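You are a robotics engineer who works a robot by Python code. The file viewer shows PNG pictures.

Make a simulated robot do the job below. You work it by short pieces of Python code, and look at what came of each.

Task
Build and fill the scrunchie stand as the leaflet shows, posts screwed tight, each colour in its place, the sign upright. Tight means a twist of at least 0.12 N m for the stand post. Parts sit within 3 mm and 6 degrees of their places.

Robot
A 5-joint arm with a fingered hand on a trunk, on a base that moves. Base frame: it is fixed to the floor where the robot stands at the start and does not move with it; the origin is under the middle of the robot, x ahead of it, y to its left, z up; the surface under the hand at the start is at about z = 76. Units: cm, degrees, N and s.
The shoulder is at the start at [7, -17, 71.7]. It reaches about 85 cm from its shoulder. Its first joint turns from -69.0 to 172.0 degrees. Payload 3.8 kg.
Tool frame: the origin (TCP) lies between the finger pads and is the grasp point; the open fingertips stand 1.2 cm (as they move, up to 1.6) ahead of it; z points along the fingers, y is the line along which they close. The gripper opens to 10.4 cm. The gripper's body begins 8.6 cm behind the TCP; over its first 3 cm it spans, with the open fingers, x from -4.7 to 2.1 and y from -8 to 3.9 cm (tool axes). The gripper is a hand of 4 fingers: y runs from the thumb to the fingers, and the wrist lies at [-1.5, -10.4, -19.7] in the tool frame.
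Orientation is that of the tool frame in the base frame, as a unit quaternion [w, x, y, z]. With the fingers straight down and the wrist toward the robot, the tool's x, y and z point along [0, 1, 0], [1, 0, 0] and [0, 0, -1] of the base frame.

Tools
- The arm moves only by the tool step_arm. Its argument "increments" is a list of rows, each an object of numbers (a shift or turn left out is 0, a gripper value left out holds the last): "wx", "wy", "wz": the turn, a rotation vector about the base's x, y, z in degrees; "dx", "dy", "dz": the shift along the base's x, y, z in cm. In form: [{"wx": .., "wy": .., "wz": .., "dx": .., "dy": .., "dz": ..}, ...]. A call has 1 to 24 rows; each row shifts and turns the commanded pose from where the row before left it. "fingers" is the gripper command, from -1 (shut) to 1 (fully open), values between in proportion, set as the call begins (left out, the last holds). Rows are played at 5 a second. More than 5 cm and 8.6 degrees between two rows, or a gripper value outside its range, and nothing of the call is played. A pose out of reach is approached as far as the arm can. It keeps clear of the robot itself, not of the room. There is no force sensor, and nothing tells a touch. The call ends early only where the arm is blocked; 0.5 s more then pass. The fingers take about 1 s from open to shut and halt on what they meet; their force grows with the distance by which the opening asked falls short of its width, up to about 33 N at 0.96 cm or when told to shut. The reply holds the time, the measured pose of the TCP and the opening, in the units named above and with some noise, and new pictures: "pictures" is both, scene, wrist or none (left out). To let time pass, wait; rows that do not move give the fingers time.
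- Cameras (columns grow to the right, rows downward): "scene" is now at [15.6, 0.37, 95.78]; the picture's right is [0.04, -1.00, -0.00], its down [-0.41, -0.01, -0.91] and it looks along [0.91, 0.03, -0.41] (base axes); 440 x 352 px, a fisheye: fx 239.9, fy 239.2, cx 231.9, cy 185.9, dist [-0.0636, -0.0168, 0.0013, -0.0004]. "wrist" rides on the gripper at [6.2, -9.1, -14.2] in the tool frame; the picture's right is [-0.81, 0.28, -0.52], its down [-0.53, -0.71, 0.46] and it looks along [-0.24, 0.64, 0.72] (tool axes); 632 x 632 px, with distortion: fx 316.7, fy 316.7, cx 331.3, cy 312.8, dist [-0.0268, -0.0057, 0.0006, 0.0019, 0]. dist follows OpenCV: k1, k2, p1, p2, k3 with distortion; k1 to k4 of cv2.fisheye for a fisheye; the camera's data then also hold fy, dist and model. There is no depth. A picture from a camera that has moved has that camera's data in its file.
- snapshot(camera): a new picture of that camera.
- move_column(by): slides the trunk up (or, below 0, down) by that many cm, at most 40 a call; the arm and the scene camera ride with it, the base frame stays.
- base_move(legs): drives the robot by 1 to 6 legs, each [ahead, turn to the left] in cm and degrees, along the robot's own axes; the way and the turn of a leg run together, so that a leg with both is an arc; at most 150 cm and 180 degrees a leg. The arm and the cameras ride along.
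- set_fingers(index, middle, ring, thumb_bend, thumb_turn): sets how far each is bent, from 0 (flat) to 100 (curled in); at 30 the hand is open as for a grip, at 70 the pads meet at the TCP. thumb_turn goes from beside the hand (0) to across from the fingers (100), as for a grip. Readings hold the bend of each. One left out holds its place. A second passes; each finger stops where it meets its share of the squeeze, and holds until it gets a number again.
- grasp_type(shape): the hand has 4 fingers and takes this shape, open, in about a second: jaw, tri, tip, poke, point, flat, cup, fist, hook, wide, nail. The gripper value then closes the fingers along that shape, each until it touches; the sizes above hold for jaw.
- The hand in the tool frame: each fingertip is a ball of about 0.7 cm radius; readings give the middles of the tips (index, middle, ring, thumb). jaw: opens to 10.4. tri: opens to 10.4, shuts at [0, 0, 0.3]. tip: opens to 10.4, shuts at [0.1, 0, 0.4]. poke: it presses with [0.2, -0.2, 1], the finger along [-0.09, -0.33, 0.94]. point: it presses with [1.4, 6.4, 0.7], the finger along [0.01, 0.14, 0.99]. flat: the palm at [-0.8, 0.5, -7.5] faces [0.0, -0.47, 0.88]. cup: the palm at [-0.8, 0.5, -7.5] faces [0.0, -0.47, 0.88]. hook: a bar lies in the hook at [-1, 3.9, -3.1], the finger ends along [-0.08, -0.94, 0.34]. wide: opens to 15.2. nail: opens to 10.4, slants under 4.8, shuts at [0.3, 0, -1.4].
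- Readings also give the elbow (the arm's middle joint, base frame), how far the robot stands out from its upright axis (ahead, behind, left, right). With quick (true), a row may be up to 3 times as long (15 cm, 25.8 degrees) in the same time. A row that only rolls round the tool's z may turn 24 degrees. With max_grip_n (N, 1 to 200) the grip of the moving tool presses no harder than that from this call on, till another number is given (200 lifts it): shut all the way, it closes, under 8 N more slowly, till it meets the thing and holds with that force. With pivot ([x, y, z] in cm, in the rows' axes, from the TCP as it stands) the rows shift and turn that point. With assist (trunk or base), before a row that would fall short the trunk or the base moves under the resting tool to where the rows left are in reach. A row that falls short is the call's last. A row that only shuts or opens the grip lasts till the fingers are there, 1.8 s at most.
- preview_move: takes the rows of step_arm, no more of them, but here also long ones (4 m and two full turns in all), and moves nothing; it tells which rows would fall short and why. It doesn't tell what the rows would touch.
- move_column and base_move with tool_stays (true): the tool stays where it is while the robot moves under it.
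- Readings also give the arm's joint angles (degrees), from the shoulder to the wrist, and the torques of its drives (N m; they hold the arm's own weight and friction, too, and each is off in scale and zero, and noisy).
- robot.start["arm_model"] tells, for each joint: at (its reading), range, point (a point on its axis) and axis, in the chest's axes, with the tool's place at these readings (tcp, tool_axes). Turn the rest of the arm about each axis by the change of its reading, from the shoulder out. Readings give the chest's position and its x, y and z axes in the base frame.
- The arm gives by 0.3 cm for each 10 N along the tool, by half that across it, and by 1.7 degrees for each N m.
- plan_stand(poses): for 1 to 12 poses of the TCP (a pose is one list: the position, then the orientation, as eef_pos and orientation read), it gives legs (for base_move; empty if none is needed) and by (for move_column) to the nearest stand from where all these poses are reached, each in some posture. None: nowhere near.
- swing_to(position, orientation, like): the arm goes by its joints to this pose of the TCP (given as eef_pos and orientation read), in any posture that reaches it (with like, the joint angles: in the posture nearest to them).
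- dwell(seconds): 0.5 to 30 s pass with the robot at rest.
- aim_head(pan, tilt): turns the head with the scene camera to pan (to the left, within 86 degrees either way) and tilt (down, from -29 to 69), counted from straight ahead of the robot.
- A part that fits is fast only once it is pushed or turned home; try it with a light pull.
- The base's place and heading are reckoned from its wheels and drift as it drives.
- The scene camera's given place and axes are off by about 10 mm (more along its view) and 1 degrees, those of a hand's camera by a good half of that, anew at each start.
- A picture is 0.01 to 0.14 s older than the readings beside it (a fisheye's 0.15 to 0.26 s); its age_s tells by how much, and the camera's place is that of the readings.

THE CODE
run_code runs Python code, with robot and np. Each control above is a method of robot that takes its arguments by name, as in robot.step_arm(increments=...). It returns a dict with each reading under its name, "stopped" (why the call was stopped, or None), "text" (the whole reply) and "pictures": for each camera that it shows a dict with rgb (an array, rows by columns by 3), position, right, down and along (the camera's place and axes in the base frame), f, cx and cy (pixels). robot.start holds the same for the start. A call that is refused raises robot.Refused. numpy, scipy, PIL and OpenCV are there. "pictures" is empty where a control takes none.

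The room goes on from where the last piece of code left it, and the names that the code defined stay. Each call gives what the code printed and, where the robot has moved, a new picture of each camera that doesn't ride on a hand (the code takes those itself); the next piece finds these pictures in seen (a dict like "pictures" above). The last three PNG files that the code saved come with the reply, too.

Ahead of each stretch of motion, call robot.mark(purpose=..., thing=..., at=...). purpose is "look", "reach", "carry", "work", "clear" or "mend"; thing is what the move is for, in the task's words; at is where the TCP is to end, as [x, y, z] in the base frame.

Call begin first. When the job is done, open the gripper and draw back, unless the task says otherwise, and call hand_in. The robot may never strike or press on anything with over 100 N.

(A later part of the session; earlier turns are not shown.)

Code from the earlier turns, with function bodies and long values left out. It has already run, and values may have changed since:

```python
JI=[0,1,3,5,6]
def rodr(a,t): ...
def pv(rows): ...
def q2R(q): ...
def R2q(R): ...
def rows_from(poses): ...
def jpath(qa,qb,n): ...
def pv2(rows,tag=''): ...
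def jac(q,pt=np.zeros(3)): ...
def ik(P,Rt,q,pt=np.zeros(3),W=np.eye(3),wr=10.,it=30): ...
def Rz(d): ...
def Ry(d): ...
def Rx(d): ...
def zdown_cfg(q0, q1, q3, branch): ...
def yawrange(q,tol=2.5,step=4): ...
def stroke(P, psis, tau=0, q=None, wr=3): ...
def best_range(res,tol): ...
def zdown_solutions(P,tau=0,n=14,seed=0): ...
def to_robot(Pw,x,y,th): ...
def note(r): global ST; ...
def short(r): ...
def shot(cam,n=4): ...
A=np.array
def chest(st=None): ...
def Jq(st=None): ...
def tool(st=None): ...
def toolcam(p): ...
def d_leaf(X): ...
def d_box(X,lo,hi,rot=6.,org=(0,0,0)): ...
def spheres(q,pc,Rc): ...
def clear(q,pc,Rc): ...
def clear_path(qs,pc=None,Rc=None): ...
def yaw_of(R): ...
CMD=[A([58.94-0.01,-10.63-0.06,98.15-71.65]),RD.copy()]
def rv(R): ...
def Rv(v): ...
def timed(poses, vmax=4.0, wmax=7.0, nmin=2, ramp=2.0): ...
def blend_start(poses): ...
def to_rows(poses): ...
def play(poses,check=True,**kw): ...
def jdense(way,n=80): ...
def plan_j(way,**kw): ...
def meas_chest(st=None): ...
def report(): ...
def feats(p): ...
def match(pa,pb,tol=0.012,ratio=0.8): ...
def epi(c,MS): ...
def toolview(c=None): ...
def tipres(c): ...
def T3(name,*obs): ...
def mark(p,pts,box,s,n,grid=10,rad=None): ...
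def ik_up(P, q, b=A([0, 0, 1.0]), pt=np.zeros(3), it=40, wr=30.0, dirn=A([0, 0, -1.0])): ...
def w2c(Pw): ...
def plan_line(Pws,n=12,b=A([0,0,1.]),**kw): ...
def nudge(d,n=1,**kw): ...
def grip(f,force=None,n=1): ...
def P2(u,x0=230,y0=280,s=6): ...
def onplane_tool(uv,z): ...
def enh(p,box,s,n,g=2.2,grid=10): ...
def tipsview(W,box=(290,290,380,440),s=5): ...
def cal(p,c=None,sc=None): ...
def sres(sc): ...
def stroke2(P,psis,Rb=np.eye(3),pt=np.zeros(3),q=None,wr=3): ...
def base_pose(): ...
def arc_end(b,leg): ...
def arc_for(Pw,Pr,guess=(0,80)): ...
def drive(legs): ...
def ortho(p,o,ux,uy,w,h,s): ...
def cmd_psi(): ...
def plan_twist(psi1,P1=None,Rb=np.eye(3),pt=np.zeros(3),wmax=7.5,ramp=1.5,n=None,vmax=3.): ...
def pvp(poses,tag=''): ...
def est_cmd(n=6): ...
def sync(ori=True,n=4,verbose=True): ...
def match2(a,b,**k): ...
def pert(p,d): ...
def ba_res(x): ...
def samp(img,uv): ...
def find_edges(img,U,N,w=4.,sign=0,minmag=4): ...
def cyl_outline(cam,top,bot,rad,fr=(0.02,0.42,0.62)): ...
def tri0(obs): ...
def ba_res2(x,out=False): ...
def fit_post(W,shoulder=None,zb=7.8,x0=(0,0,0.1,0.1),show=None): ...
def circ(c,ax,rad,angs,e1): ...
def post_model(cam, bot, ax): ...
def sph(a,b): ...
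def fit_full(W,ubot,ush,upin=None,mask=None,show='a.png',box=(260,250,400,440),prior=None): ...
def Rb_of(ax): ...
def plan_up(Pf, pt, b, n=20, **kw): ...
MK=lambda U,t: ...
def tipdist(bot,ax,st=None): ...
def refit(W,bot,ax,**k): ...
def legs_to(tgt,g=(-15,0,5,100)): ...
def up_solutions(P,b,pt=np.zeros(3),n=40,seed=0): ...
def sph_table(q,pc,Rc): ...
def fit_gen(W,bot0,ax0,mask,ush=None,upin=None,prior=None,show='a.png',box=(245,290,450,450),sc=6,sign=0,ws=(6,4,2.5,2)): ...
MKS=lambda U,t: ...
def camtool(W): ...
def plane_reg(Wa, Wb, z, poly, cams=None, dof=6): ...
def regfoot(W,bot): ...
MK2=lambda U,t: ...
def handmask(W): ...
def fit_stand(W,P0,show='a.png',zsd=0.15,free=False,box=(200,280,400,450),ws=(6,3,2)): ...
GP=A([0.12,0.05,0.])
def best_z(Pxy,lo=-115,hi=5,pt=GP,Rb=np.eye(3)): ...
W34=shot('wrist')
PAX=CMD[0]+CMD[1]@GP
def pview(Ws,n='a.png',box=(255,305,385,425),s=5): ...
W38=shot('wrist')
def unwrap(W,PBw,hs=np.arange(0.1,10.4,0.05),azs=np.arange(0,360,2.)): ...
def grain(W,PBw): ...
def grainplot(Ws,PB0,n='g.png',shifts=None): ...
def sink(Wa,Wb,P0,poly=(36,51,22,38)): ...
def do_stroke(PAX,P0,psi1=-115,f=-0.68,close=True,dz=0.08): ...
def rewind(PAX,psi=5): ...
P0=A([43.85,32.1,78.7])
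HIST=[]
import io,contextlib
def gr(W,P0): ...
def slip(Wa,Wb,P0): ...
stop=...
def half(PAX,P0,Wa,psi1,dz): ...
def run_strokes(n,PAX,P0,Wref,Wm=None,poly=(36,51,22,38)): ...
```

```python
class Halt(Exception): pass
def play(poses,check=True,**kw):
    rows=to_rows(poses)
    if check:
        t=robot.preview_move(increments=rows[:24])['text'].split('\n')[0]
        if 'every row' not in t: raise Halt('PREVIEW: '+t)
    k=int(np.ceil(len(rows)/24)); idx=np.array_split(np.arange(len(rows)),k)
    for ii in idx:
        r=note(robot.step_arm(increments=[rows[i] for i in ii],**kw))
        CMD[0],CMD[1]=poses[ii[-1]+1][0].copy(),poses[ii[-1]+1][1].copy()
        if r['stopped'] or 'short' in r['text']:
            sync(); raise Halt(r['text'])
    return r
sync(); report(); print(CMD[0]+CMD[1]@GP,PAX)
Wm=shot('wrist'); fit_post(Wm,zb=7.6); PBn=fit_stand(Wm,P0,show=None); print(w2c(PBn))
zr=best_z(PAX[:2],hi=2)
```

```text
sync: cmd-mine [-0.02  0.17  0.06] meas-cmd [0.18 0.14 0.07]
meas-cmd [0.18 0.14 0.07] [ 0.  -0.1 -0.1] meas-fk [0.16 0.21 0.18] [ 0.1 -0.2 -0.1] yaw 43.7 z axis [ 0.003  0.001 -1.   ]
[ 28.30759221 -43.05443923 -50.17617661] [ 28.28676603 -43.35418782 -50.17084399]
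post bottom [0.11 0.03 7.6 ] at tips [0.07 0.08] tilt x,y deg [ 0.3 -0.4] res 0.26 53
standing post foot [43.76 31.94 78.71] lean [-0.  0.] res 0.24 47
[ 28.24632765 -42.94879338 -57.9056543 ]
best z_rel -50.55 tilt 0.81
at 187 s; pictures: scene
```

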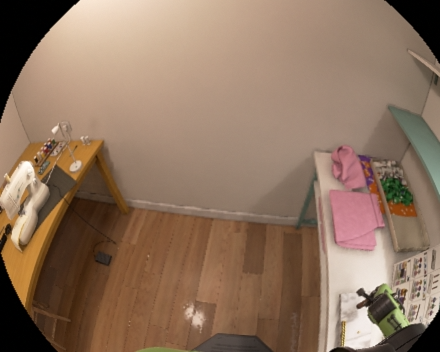

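```python
Wb,st=half(CMD[0]+CMD[1]@GP,P0,Wm,-115,0.03); print(st)
PAX=A([28.35,-43.15,-50.5]); zr=best_z(PAX[:2],hi=3)
def rewind(PAX,psi=3):
    sync(n=2,verbose=False); qs,poses=plan_twist(psi,P1=PAX,pt=GP,wmax=8.2); poses=[poses[0]]*2+poses
    r=play(poses,fingers=-0.25); return shot('wrist',3)
if not st:
    Wc=rewind(PAX); HIST.append((Wm,Wb,Wc)); sink(W34,Wc,P0); PBn=fit_stand(Wc,P0,show=None); p,R=camtool(Wc); print('post in tool',R.T@(PBn+[0,0,7.3]-p))
    print(run_strokes(2,PAX,P0,W34))
pview([w for w in HIST[-1] if w is not None],s=4)
```

```text
twist -55 -> -115 worst tilt 0.86
t 189.0 tips x [ 0.81 -0.87  0.04] y [ 1.61  1.49 -1.63] T [ 1.92  7.85  4.84 -1.1   0.15] turn,slip,misfit,contrast (-60, 11.0, 0.26, 0.077)
False
best z_rel -50.4 tilt 0.9
twist -115 -> 3 worst tilt 0.91
standing post foot [43.83 32.2  78.71] lean [-0. -0.] res 0.27 54
reg [-0.01  0.03  0.06 -0.09 -0.1   0.02] 20299 0.98
height change -0.235
standing post foot [43.91 32.2  78.68] lean [-0.  0.] res 0.22 49
post in tool [ 0.1523895  -0.09213272  0.13640615]
twist 3 -> -55 worst tilt 0.61
t 198.7 tips x [ 0.94 -0.95  0.02] y [ 1.66  1.41 -1.74] T [-1.06  8.3   4.8  -0.06  0.24] turn,slip,misfit,contrast (-58, 3.0, 0.15, 0.13)
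twist -55 -> -115 worst tilt 1.04
t 200.8 tips x [ 0.94 -0.92  0.02] y [ 1.66  1.49 -1.74] T [3.59 8.41 5.43 0.06 0.3 ] turn,slip,misfit,contrast (-60, 5.0, 0.15, 0.104)
twist -115 -> 3 worst tilt 0.91
sunk -0.287
twist 3 -> -55 worst tilt 0.61
t 209.5 tips x [ 0.92 -0.86 -0.02] y [ 1.72  1.59 -1.44] T [-0.78  8.14  4.42 -0.24  0.21] turn,slip,misfit,contrast (-58, 40.0, 0.36, 0.028)
twist -55 -> -115 worst tilt 1.04
t 211.8 tips x [ 0.92 -0.91  0.1 ] y [ 1.72  1.63 -1.39] T [ 0.98  5.77  4.16 -0.99 -0.01] turn,slip,misfit,contrast (-60, 7.0, 0.46, 0.046)
True
at 212 s; pictures: scene, t.png, a.png
```

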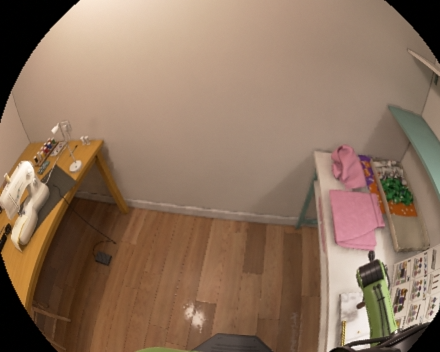

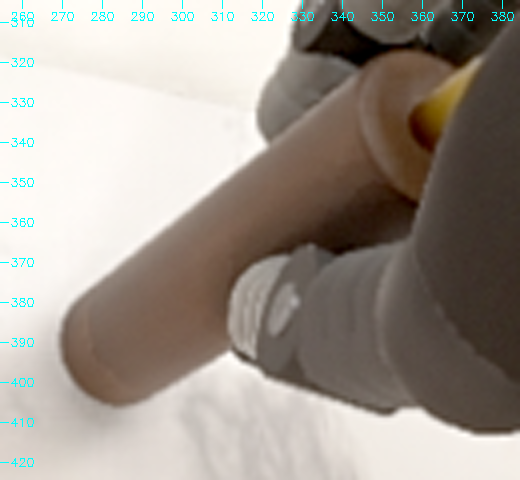

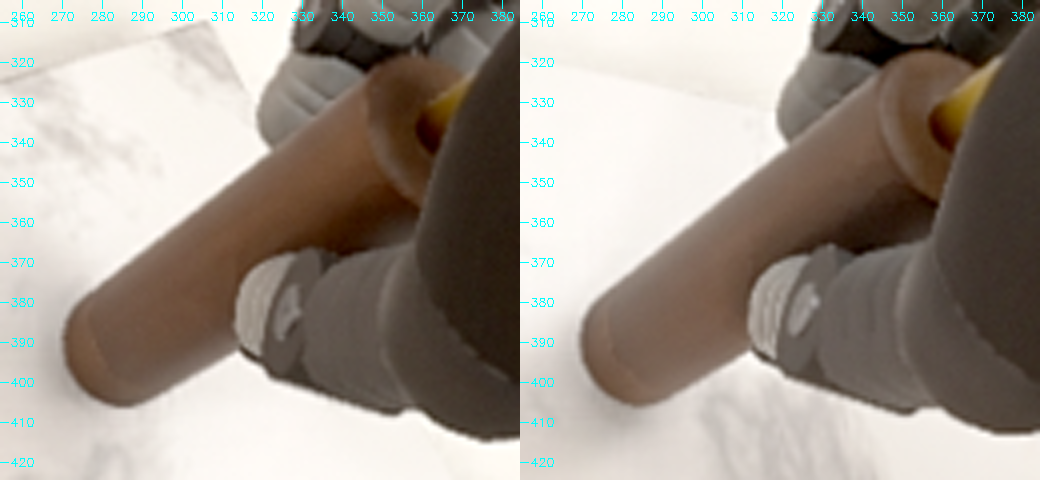

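```python
Wc=rewind(PAX); HIST[-1]=(HIST[-1][0],HIST[-1][1],Wc); sink(W34,Wc,P0)
WC=[W34,W38]+[h[2] for h in HIST if h[2] is not None and abs(yaw_of(toolcam(h[2]))-103)<10]; print(len(WC))
with contextlib.redirect_stdout(io.StringIO()):
    G=grainplot(WC,P0,shifts=[115*i for i in range(len(WC))])
```

```text
twist -115 -> 3 worst tilt 1.04
standing post foot [43.83 32.2  78.71] lean [-0. -0.] res 0.27 54
reg [-0.    0.02  0.02 -0.11  0.08 -0.04] 22464 0.99
height change -0.313
9
at 216 s; pictures: scene, g.png
```

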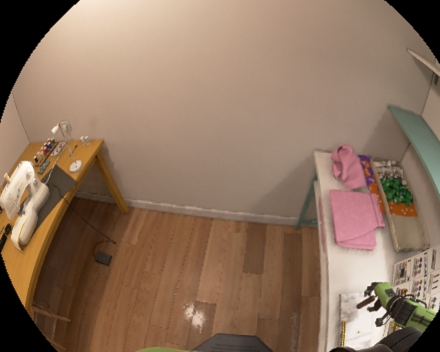

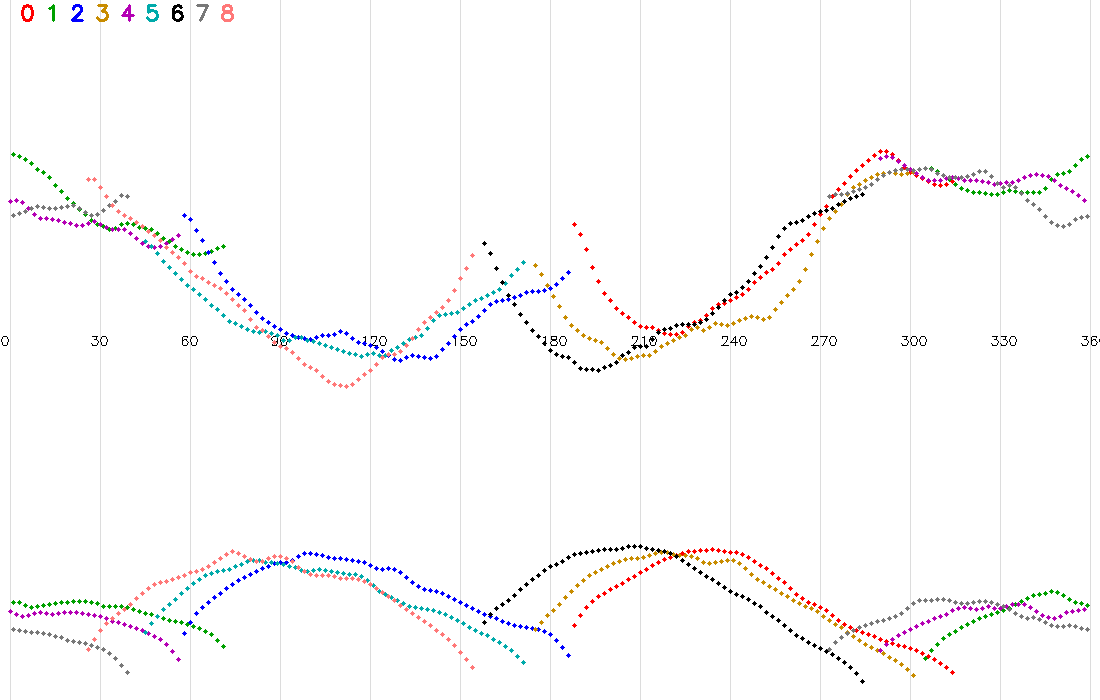

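```python
def half(PAX,P0,Wa,psi1,dz):
    qs,poses=plan_twist(psi1,P1=PAX-[0,0,dz],pt=GP,wmax=7.8); r=play(poses)
    Wb=shot('wrist',3); s=slip(Wa,Wb,P0); ft=A(r['fingertips']); d=(ft[0,0]+ft[1,0])/2-ft[3,0]
    print('t',r['t'],'tips x',ft[[0,1,3],0],'y',ft[[0,1,3],1],'T',A(r['joint torques'])[JI],'turn,slip,misfit,contrast',s)
    return Wb,bool((s[1]>16 and s[2]<0.26 and s[3]>0.06) or abs(d)>0.3)
print(run_strokes(2,PAX,P0,W34)); pview([w for w in HIST[-1] if w is not None],s=4)
```

```text
twist 3 -> -55 worst tilt 0.61
t 219.5 tips x [ 0.9  -0.91 -0.02] y [ 1.68  1.56 -1.44] T [-0.95  7.81  4.18 -0.28  0.12] turn,slip,misfit,contrast (-58, -3.0, 0.16, 0.138)
twist -55 -> -115 worst tilt 1.04
t 221.7 tips x [ 0.9  -0.81  0.06] y [ 1.68  1.56 -1.51] T [ 1.24  6.06  4.62 -1.13  0.09] turn,slip,misfit,contrast (-60, 2.0, 0.12, 0.097)
twist -115 -> 3 worst tilt 1.06
sunk -0.362
twist 3 -> -55 worst tilt 0.61
t 229.5 tips x [ 0.93 -0.93  0.07] y [ 1.66  1.54 -1.65] T [-1.81  7.52  4.48 -0.58  0.13] turn,slip,misfit,contrast (-58, -4.0, 0.13, 0.093)
twist -55 -> -115 worst tilt 1.04
t 231.5 tips x [ 0.93 -0.93  0.12] y [ 1.66  1.54 -1.53] T [ 1.1   5.44  4.9  -1.18  0.03] turn,slip,misfit,contrast (-60, 5.0, 0.2, 0.093)
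twist -115 -> 3 worst tilt 1.06
sunk -0.391
False
at 236 s; pictures: scene, t.png, a.png
```

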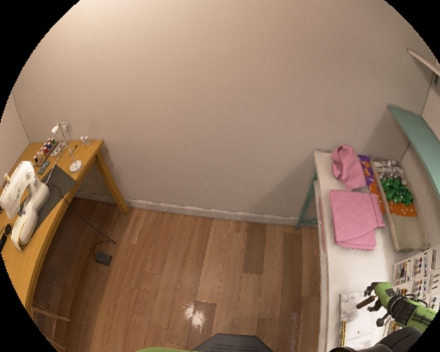

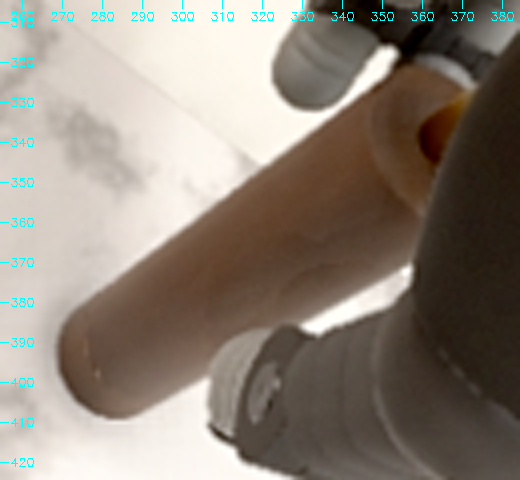

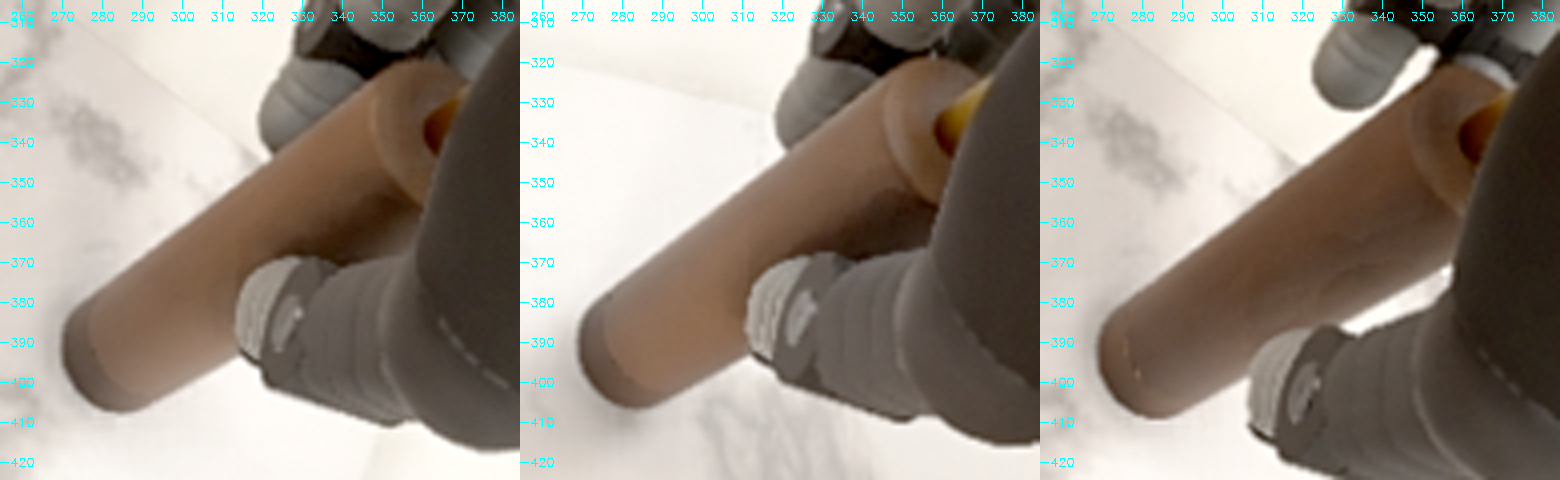

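```python
print(run_strokes(3,PAX,P0,W34)); pview([w for w in HIST[-1] if w is not None],s=4)
```

```text
twist 3 -> -55 worst tilt 0.61
t 239.7 tips x [ 0.9  -0.84  0.09] y [ 1.63  1.45 -1.61] T [-0.8   7.53  3.87 -0.23  0.13] turn,slip,misfit,contrast (-58, 11.0, 0.28, 0.037)
twist -55 -> -115 worst tilt 1.04
t 242.0 tips x [ 0.9  -0.95  0.09] y [ 1.63  1.54 -1.64] T [ 1.58  6.36  4.95 -0.99  0.02] turn,slip,misfit,contrast (-60, 6.0, 0.31, 0.07)
twist -115 -> 3 worst tilt 1.00
sunk -0.429
twist 3 -> -55 worst tilt 0.61
t 250.2 tips x [ 0.86 -0.88  0.01] y [ 1.6   1.56 -1.59] T [-1.16  6.71  4.53 -0.33  0.12] turn,slip,misfit,contrast (-58, 1.0, 0.13, 0.139)
twist -55 -> -115 worst tilt 1.04
t 252.5 tips x [ 0.86 -0.84  0.09] y [ 1.6   1.59 -1.56] T [ 1.36  6.    4.33 -0.74  0.02] turn,slip,misfit,contrast (-60, 0.0, 0.14, 0.116)
twist -115 -> 3 worst tilt 1.06
sunk -0.478
twist 3 -> -55 worst tilt 0.61
t 260.5 tips x [ 0.87 -0.88 -0.06] y [ 1.56  1.61 -1.67] T [-1.77  7.74  4.29 -0.55  0.2 ] turn,slip,misfit,contrast (-58, -1.0, 0.23, 0.067)
twist -55 -> -115 worst tilt 1.04
t 262.8 tips x [ 1.03 -0.9  -0.06] y [ 1.52  1.49 -1.67] T [ 2.4   7.89  5.62 -0.4   0.16] turn,slip,misfit,contrast (-60, 5.0, 0.32, 0.073)
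twist -115 -> 3 worst tilt 1.06
sunk -0.502
False
at 268 s; pictures: scene, t.png, a.png
```

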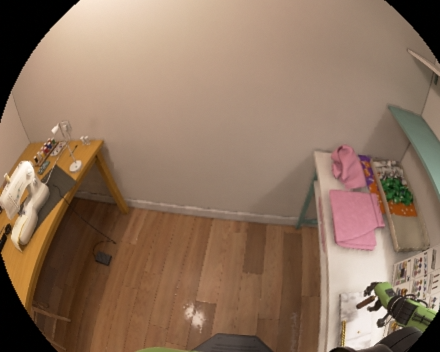

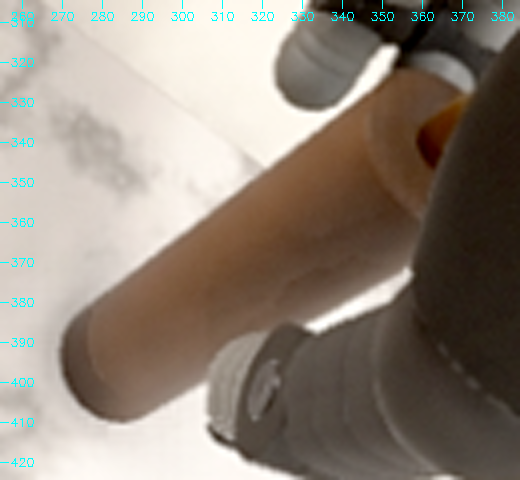

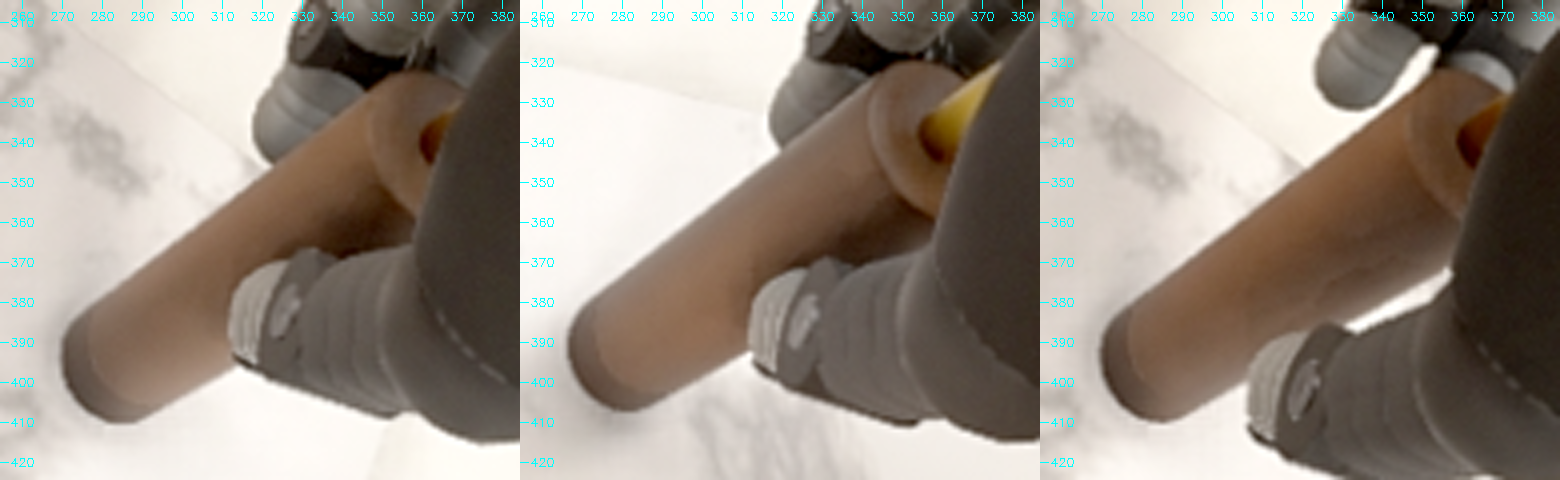

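```python
WC=[W34,W38]+[h[2] for h in HIST if h[2] is not None and abs(yaw_of(toolcam(h[2]))-103)<10]; print(len(WC))
with contextlib.redirect_stdout(io.StringIO()):
    G=grainplot([WC[i] for i in (0,6,7,8,9,10,11,12,13)],P0,shifts=[115*i for i in (0,6,7,8,9,10,11,12,13)])
print(run_strokes(1,PAX,P0,W34)); pview([w for w in HIST[-1] if w is not None],s=4)
```

```text
14
twist 3 -> -55 worst tilt 0.61
t 271.2 tips x [ 0.86 -0.79 -0.14] y [ 1.45  1.54 -1.57] T [-0.53  7.85  4.6  -0.32  0.25] turn,slip,misfit,contrast (-58, 29.0, 0.38, 0.13)
twist -55 -> -115 worst tilt 1.04
t 273.5 tips x [ 0.82 -0.81  0.05] y [ 1.59  1.47 -1.6 ] T [ 1.65  8.15  5.49 -0.71  0.21] turn,slip,misfit,contrast (-60, 3.0, 0.28, 0.075)
twist -115 -> 3 worst tilt 1.07
sunk -0.502
False
at 278 s; pictures: scene, g.png, t.png, a.png
```

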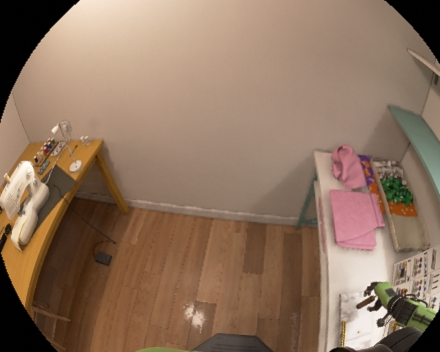

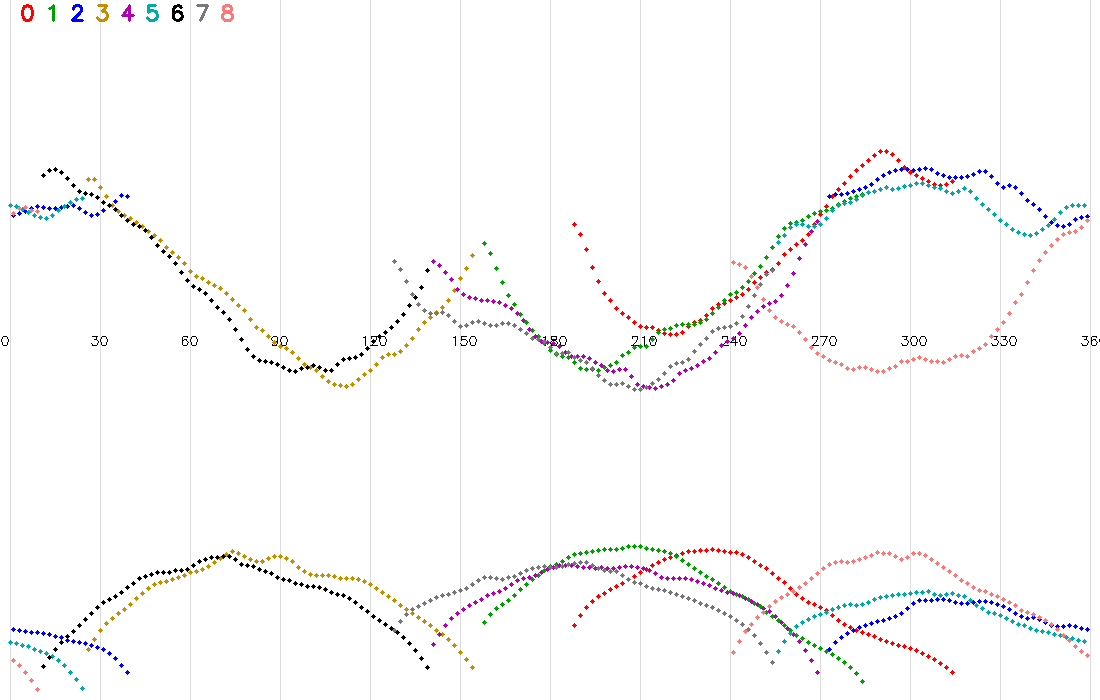

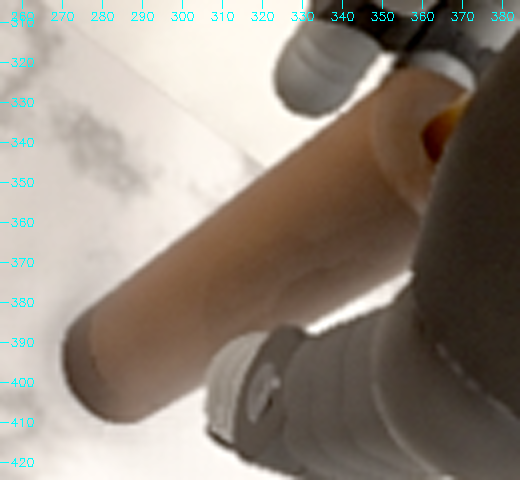

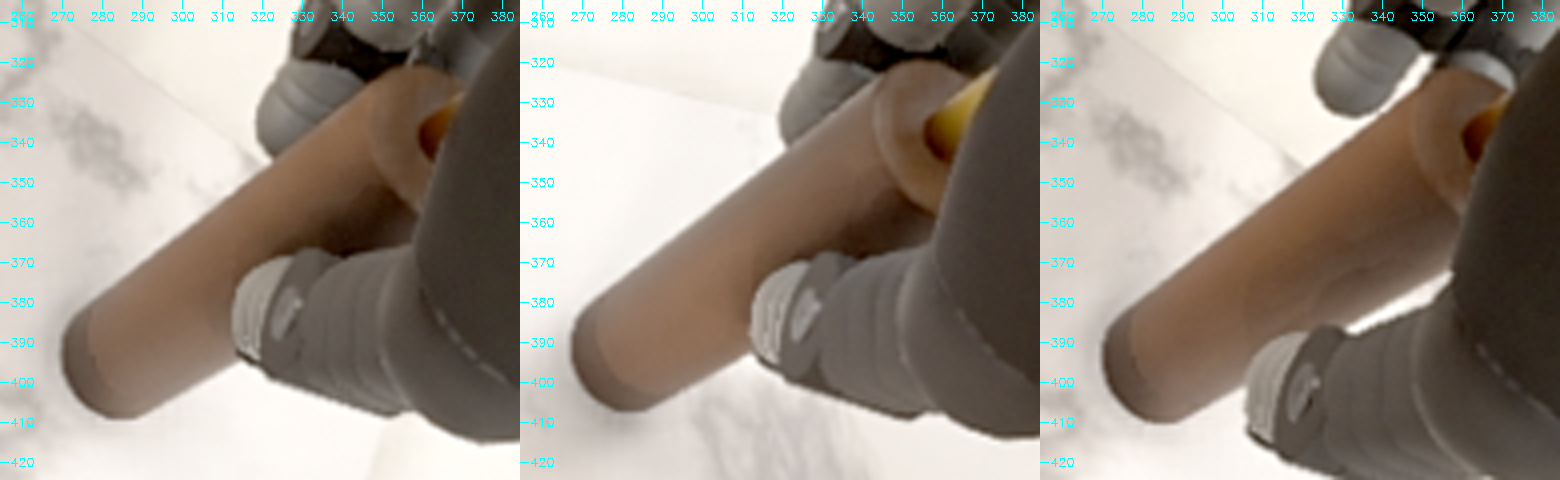

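```python
def torq(n=1):
    T=[A(ST['joint torques'])]
    for i in range(n-1): T.append(A(note(robot.dwell(seconds=0.5))['joint torques']))
    return np.mean(T,0)[JI].round(2)
def tipsx(): ft=A(ST['fingertips']); return 'tips x',ft[[0,1,3],0],'y',ft[[0,1,3],1]
print('open',torq())
r=grip(-0.77); print('closed',torq(),*tipsx(),r['bend'],r['finger_gap']); Wa=shot('wrist',3)
qs,poses=plan_twist(-27,P1=PAX,pt=GP,wmax=5); r=play(poses); print('twisted',torq(),*tipsx(),r['bend']); Wb=shot('wrist',3); print(slip(Wa,Wb,P0))
pview([Wa,Wb],s=5)
```

```text
open [0.26 8.6  3.15 0.14 0.22]
closed [0.27 8.61 3.2  0.06 0.22] tips x [ 0.89 -0.78 -0.03] y [ 1.35  1.53 -1.58] [64.0, 64.0, 100.0, 63.0, 100.0] 1.7
twist 3 -> -27 worst tilt 0.61
twisted [-0.87  8.23  3.15 -0.73  0.21] tips x [ 0.88 -0.9  -0.31] y [ 1.3   1.55 -1.58] [65.0, 64.0, 100.0, 63.0, 100.0]
(-30, 9.0, 0.22, 0.13)
at 282 s; pictures: scene, t.png, a.png
```

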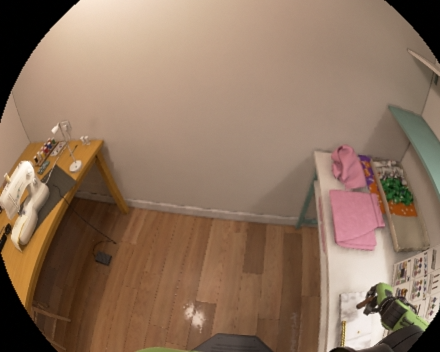

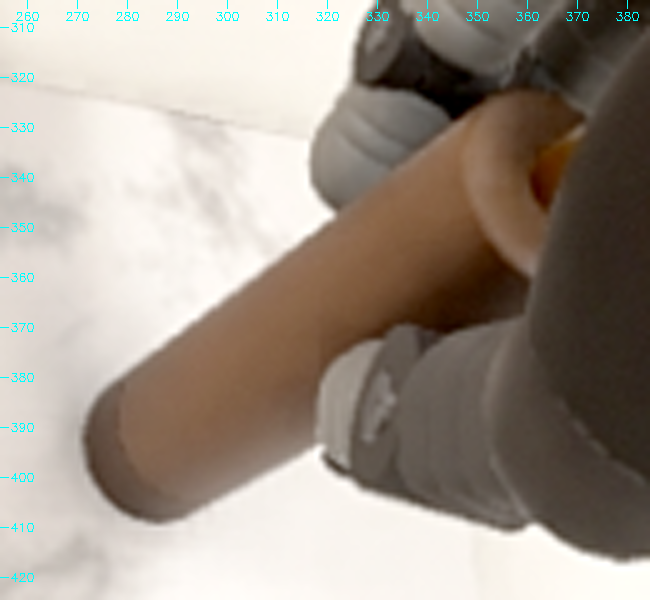

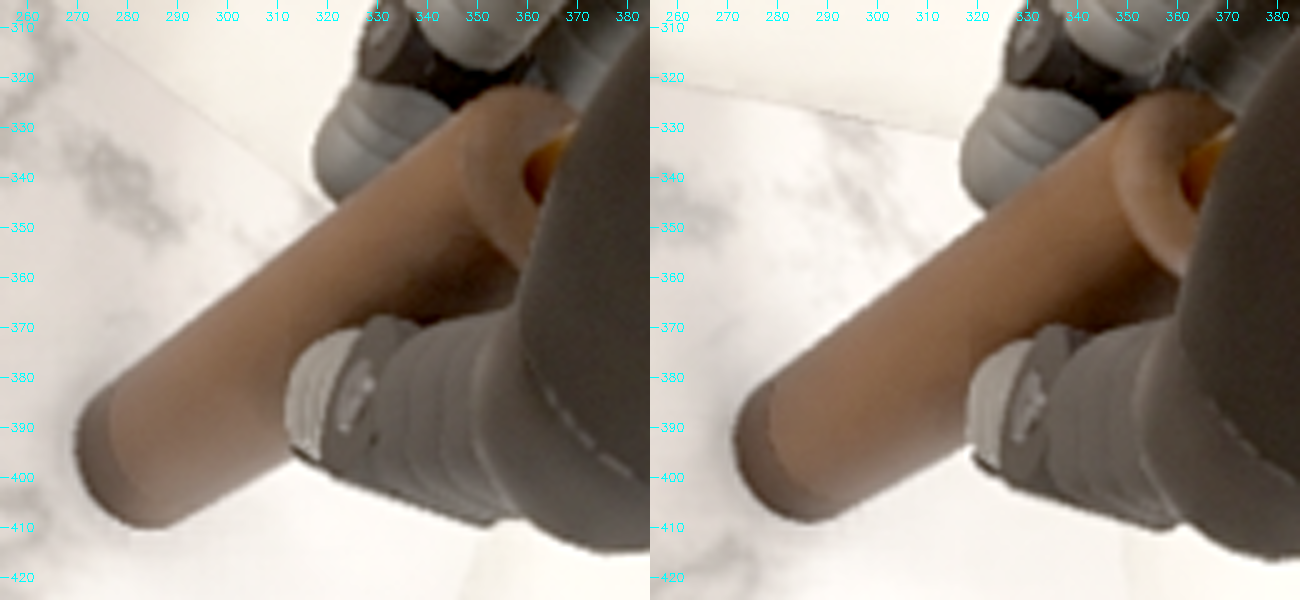

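```python
import inspect
Wa=shot('wrist',3); Sa=shot('scene',2)
from PIL import Image
Image.fromarray(Wa['rgb']).save('w.png'); Image.fromarray(Sa['rgb']).resize((880,704)).save('s.png')
print(ST['text'])
```

```text
t: 282.3
eef_pos: [43.75, 32.1, 86.04]
orientation: [-0.002, 0.156, 0.988, -0.001]
finger_gap: 1.65
shape: tri
bend: [65.0, 64.0, 100.0, 63.0, 100.0]
fingertips: [[0.88, 1.3, 0.36], [-0.9, 1.55, 0.25], [-2.47, -0.37, -6.53], [-0.31, -1.58, 0.14]]
joint angles: [-47.2, 61.0, 0.0, 112.0, 0.0, -39.9, 81.8]
joint torques: [-0.87, 8.23, -1.26, 3.15, -0.05, -0.73, 0.21]
elbow: [52.17, 1.62, 123.29]
joints allow a turn about the tool's z of: [40.0, 0.0]
trunk travel left (down, up): [-81.8, 12.2]
robot x, y, heading: [5.35, -2.93, 98.7]
stands out: [33.3, 27.2, 30.9, 54.2]
chest position: [5.58, -2.54, 136.52]
chest axes: [[-0.1522, 0.9884, -0.0006], [-0.9884, -0.1522, 0.0002], [0.0001, 0.0007, 1.0]]
head pan, tilt: [4.9, 48.0]
at 282 s; pictures: w.png, s.png
```

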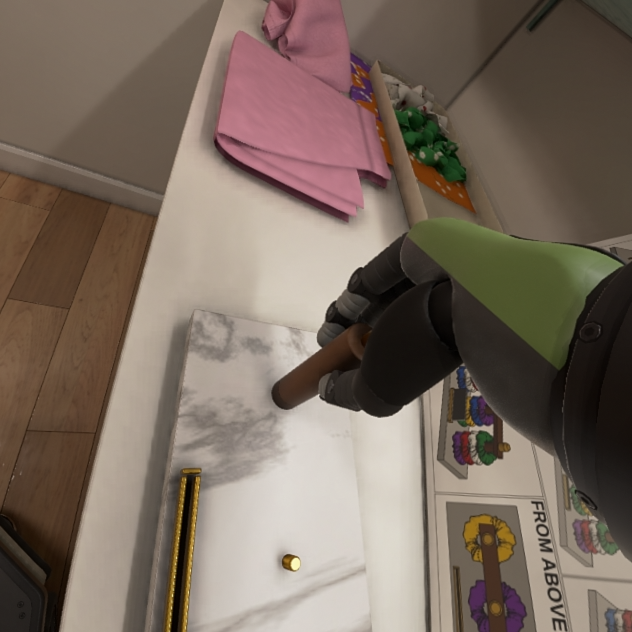

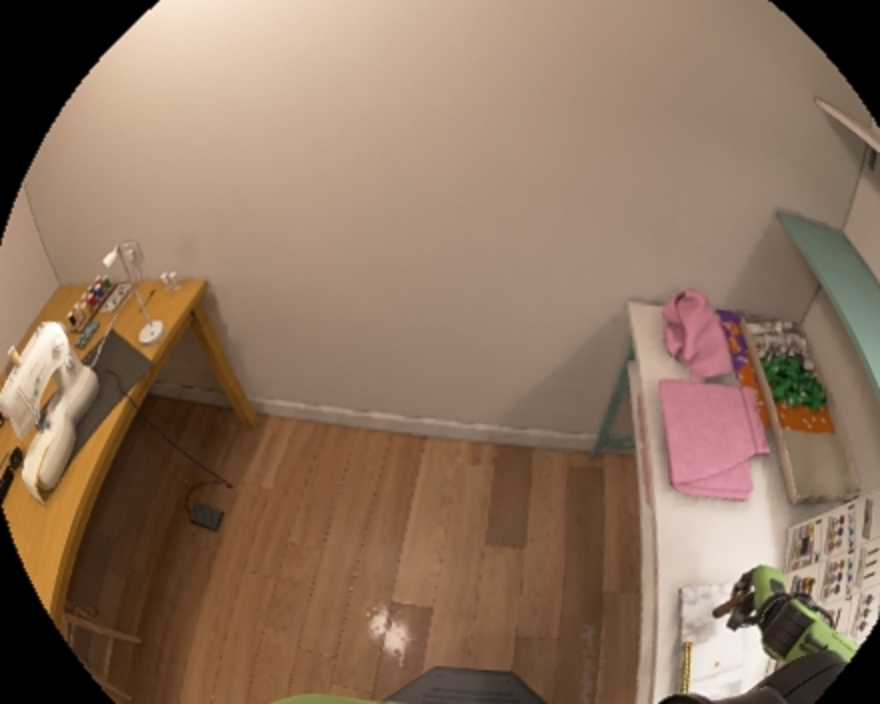

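```python
robot.mark(purpose="work", thing="stand post (left), tighten", at=[43.8,32.1,86.0])
qs,poses=plan_twist(-58,P1=PAX,pt=GP,wmax=5.5); r=play(poses)
Wb=shot('wrist',4); print(tipsx(),torq(), slip(Wa,Wb,P0)); report()
pview([Wa,Wb]); G=grainplot([Wa,Wb],P0)
```

```text
twist -27 -> -58 worst tilt 0.22
('tips x', array([ 0.86, -0.79,  0.5 ]), 'y', array([ 1.11,  1.69, -1.34])) [-5.08  8.83  2.11 -2.25 -0.11] (-31, -1.0, 0.28, 0.098)
meas-cmd [0.31 0.24 0.1 ] [ 0.2 -0.7 -0.1] meas-fk [-0.09  0.08  0.01] [-0.1 -0.1 -0.1] yaw 40.7 z axis [-0.007  0.01  -1.   ]
standing post foot [43.77 32.11 78.67] lean [ 0.1 -0. ] res 0.29 45
standing post foot [43.84 31.94 78.67] lean [ 0. -0.] res 0.33 39
at 284 s; pictures: scene, t.png, a.png, g.png
```

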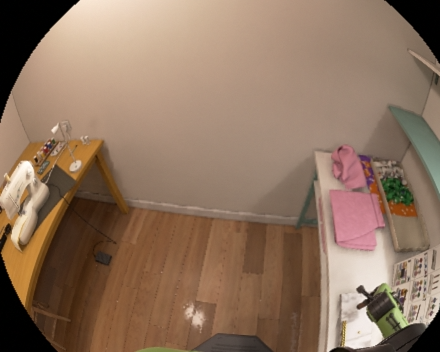

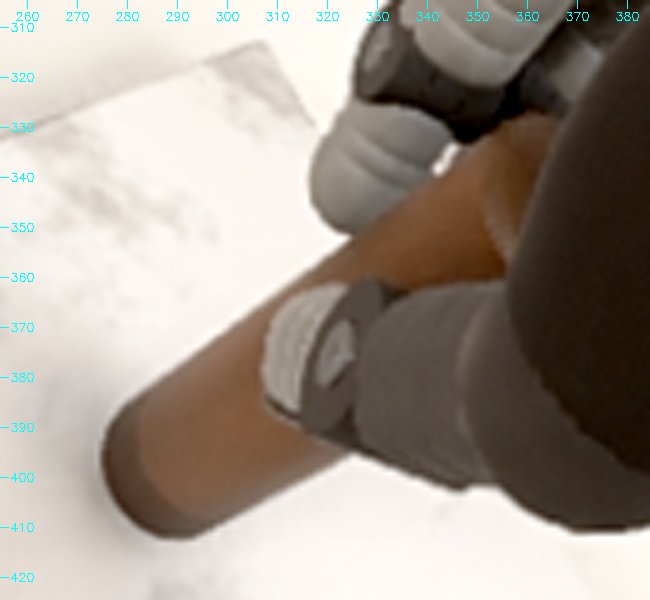

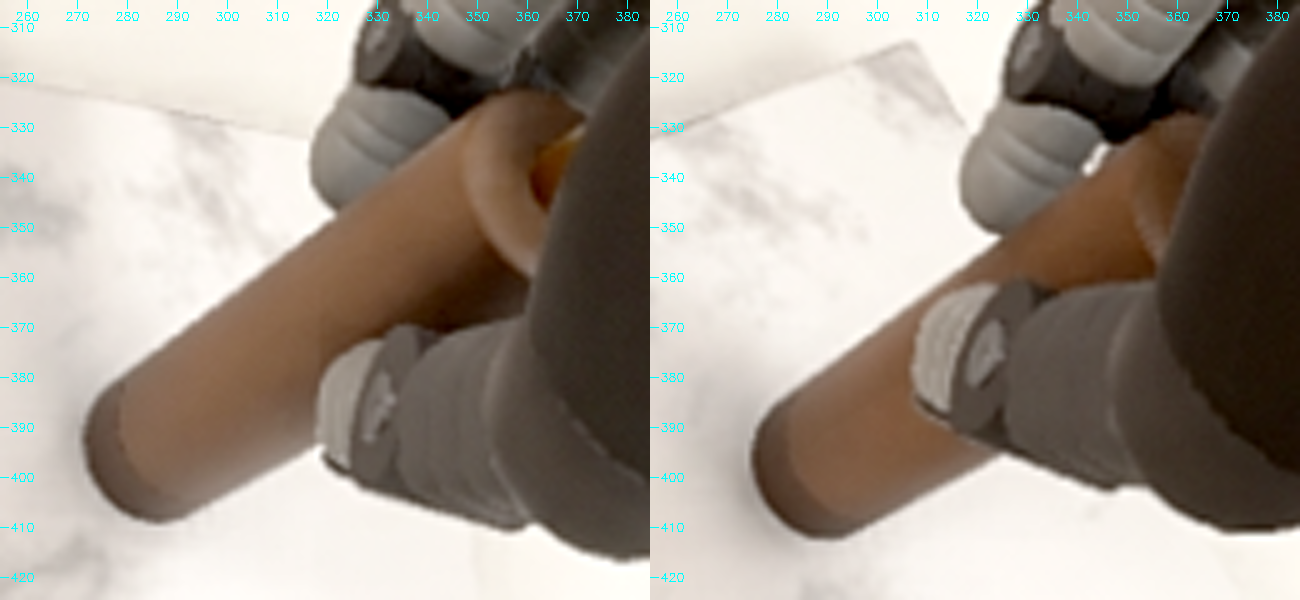

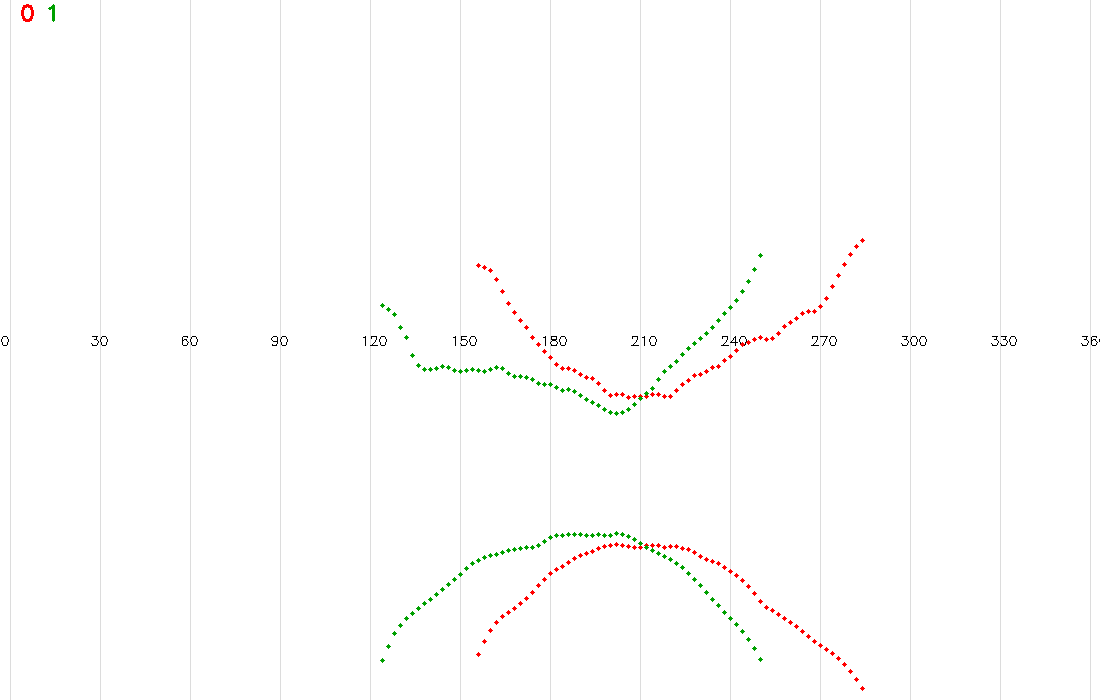

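```python
robot.mark(purpose="clear", thing="stand post (left)", at=[43.8,32.1,95.0])
Wc=rewind(PAX); print(tipsx(),torq())
for i,h in enumerate(HIST[-4:]):
    print(i,[None if w is None else (w['st']['t'],round(yaw_of(toolcam(w)))) for w in h])
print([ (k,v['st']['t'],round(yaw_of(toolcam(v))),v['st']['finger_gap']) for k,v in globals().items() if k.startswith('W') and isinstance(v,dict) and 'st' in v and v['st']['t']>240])
```

```text
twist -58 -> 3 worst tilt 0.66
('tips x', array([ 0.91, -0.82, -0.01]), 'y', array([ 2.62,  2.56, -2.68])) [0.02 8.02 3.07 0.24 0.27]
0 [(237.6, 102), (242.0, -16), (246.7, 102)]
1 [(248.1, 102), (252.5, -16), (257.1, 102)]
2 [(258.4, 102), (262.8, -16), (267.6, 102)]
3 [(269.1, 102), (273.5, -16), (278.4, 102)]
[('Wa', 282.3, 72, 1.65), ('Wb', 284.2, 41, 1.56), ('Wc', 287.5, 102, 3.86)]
at 288 s; pictures: scene
```

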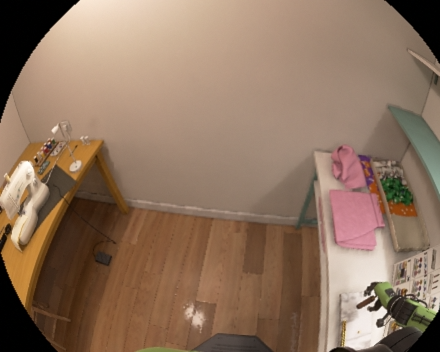

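```python
Wc=shot('wrist',8)
Ws=[HIST[-3][2],HIST[-2][2],HIST[-1][2],Wc]
pview(Ws,box=(260,315,370,420),s=4); G=grainplot(Ws,P0)
print(sink(HIST[-1][2],Wc,P0))
```

```text
standing post foot [43.88 32.11 78.68] lean [ 0.1 -0. ] res 0.27 47
standing post foot [43.78 31.98 78.67] lean [ 0.1 -0. ] res 0.28 47
standing post foot [43.81 31.88 78.67] lean [ 0.1 -0. ] res 0.25 45
standing post foot [43.94 32.14 78.68] lean [ 0.1 -0. ] res 0.27 48
standing post foot [43.8  31.87 78.7 ] lean [ 0.1 -0. ] res 0.27 45
reg [-0.03 -0.    0.05 -0.11 -0.19 -0.12] 21108 0.99
height change 0.006
0.005711833999951981
at 288 s; pictures: t.png, a.png, g.png
```

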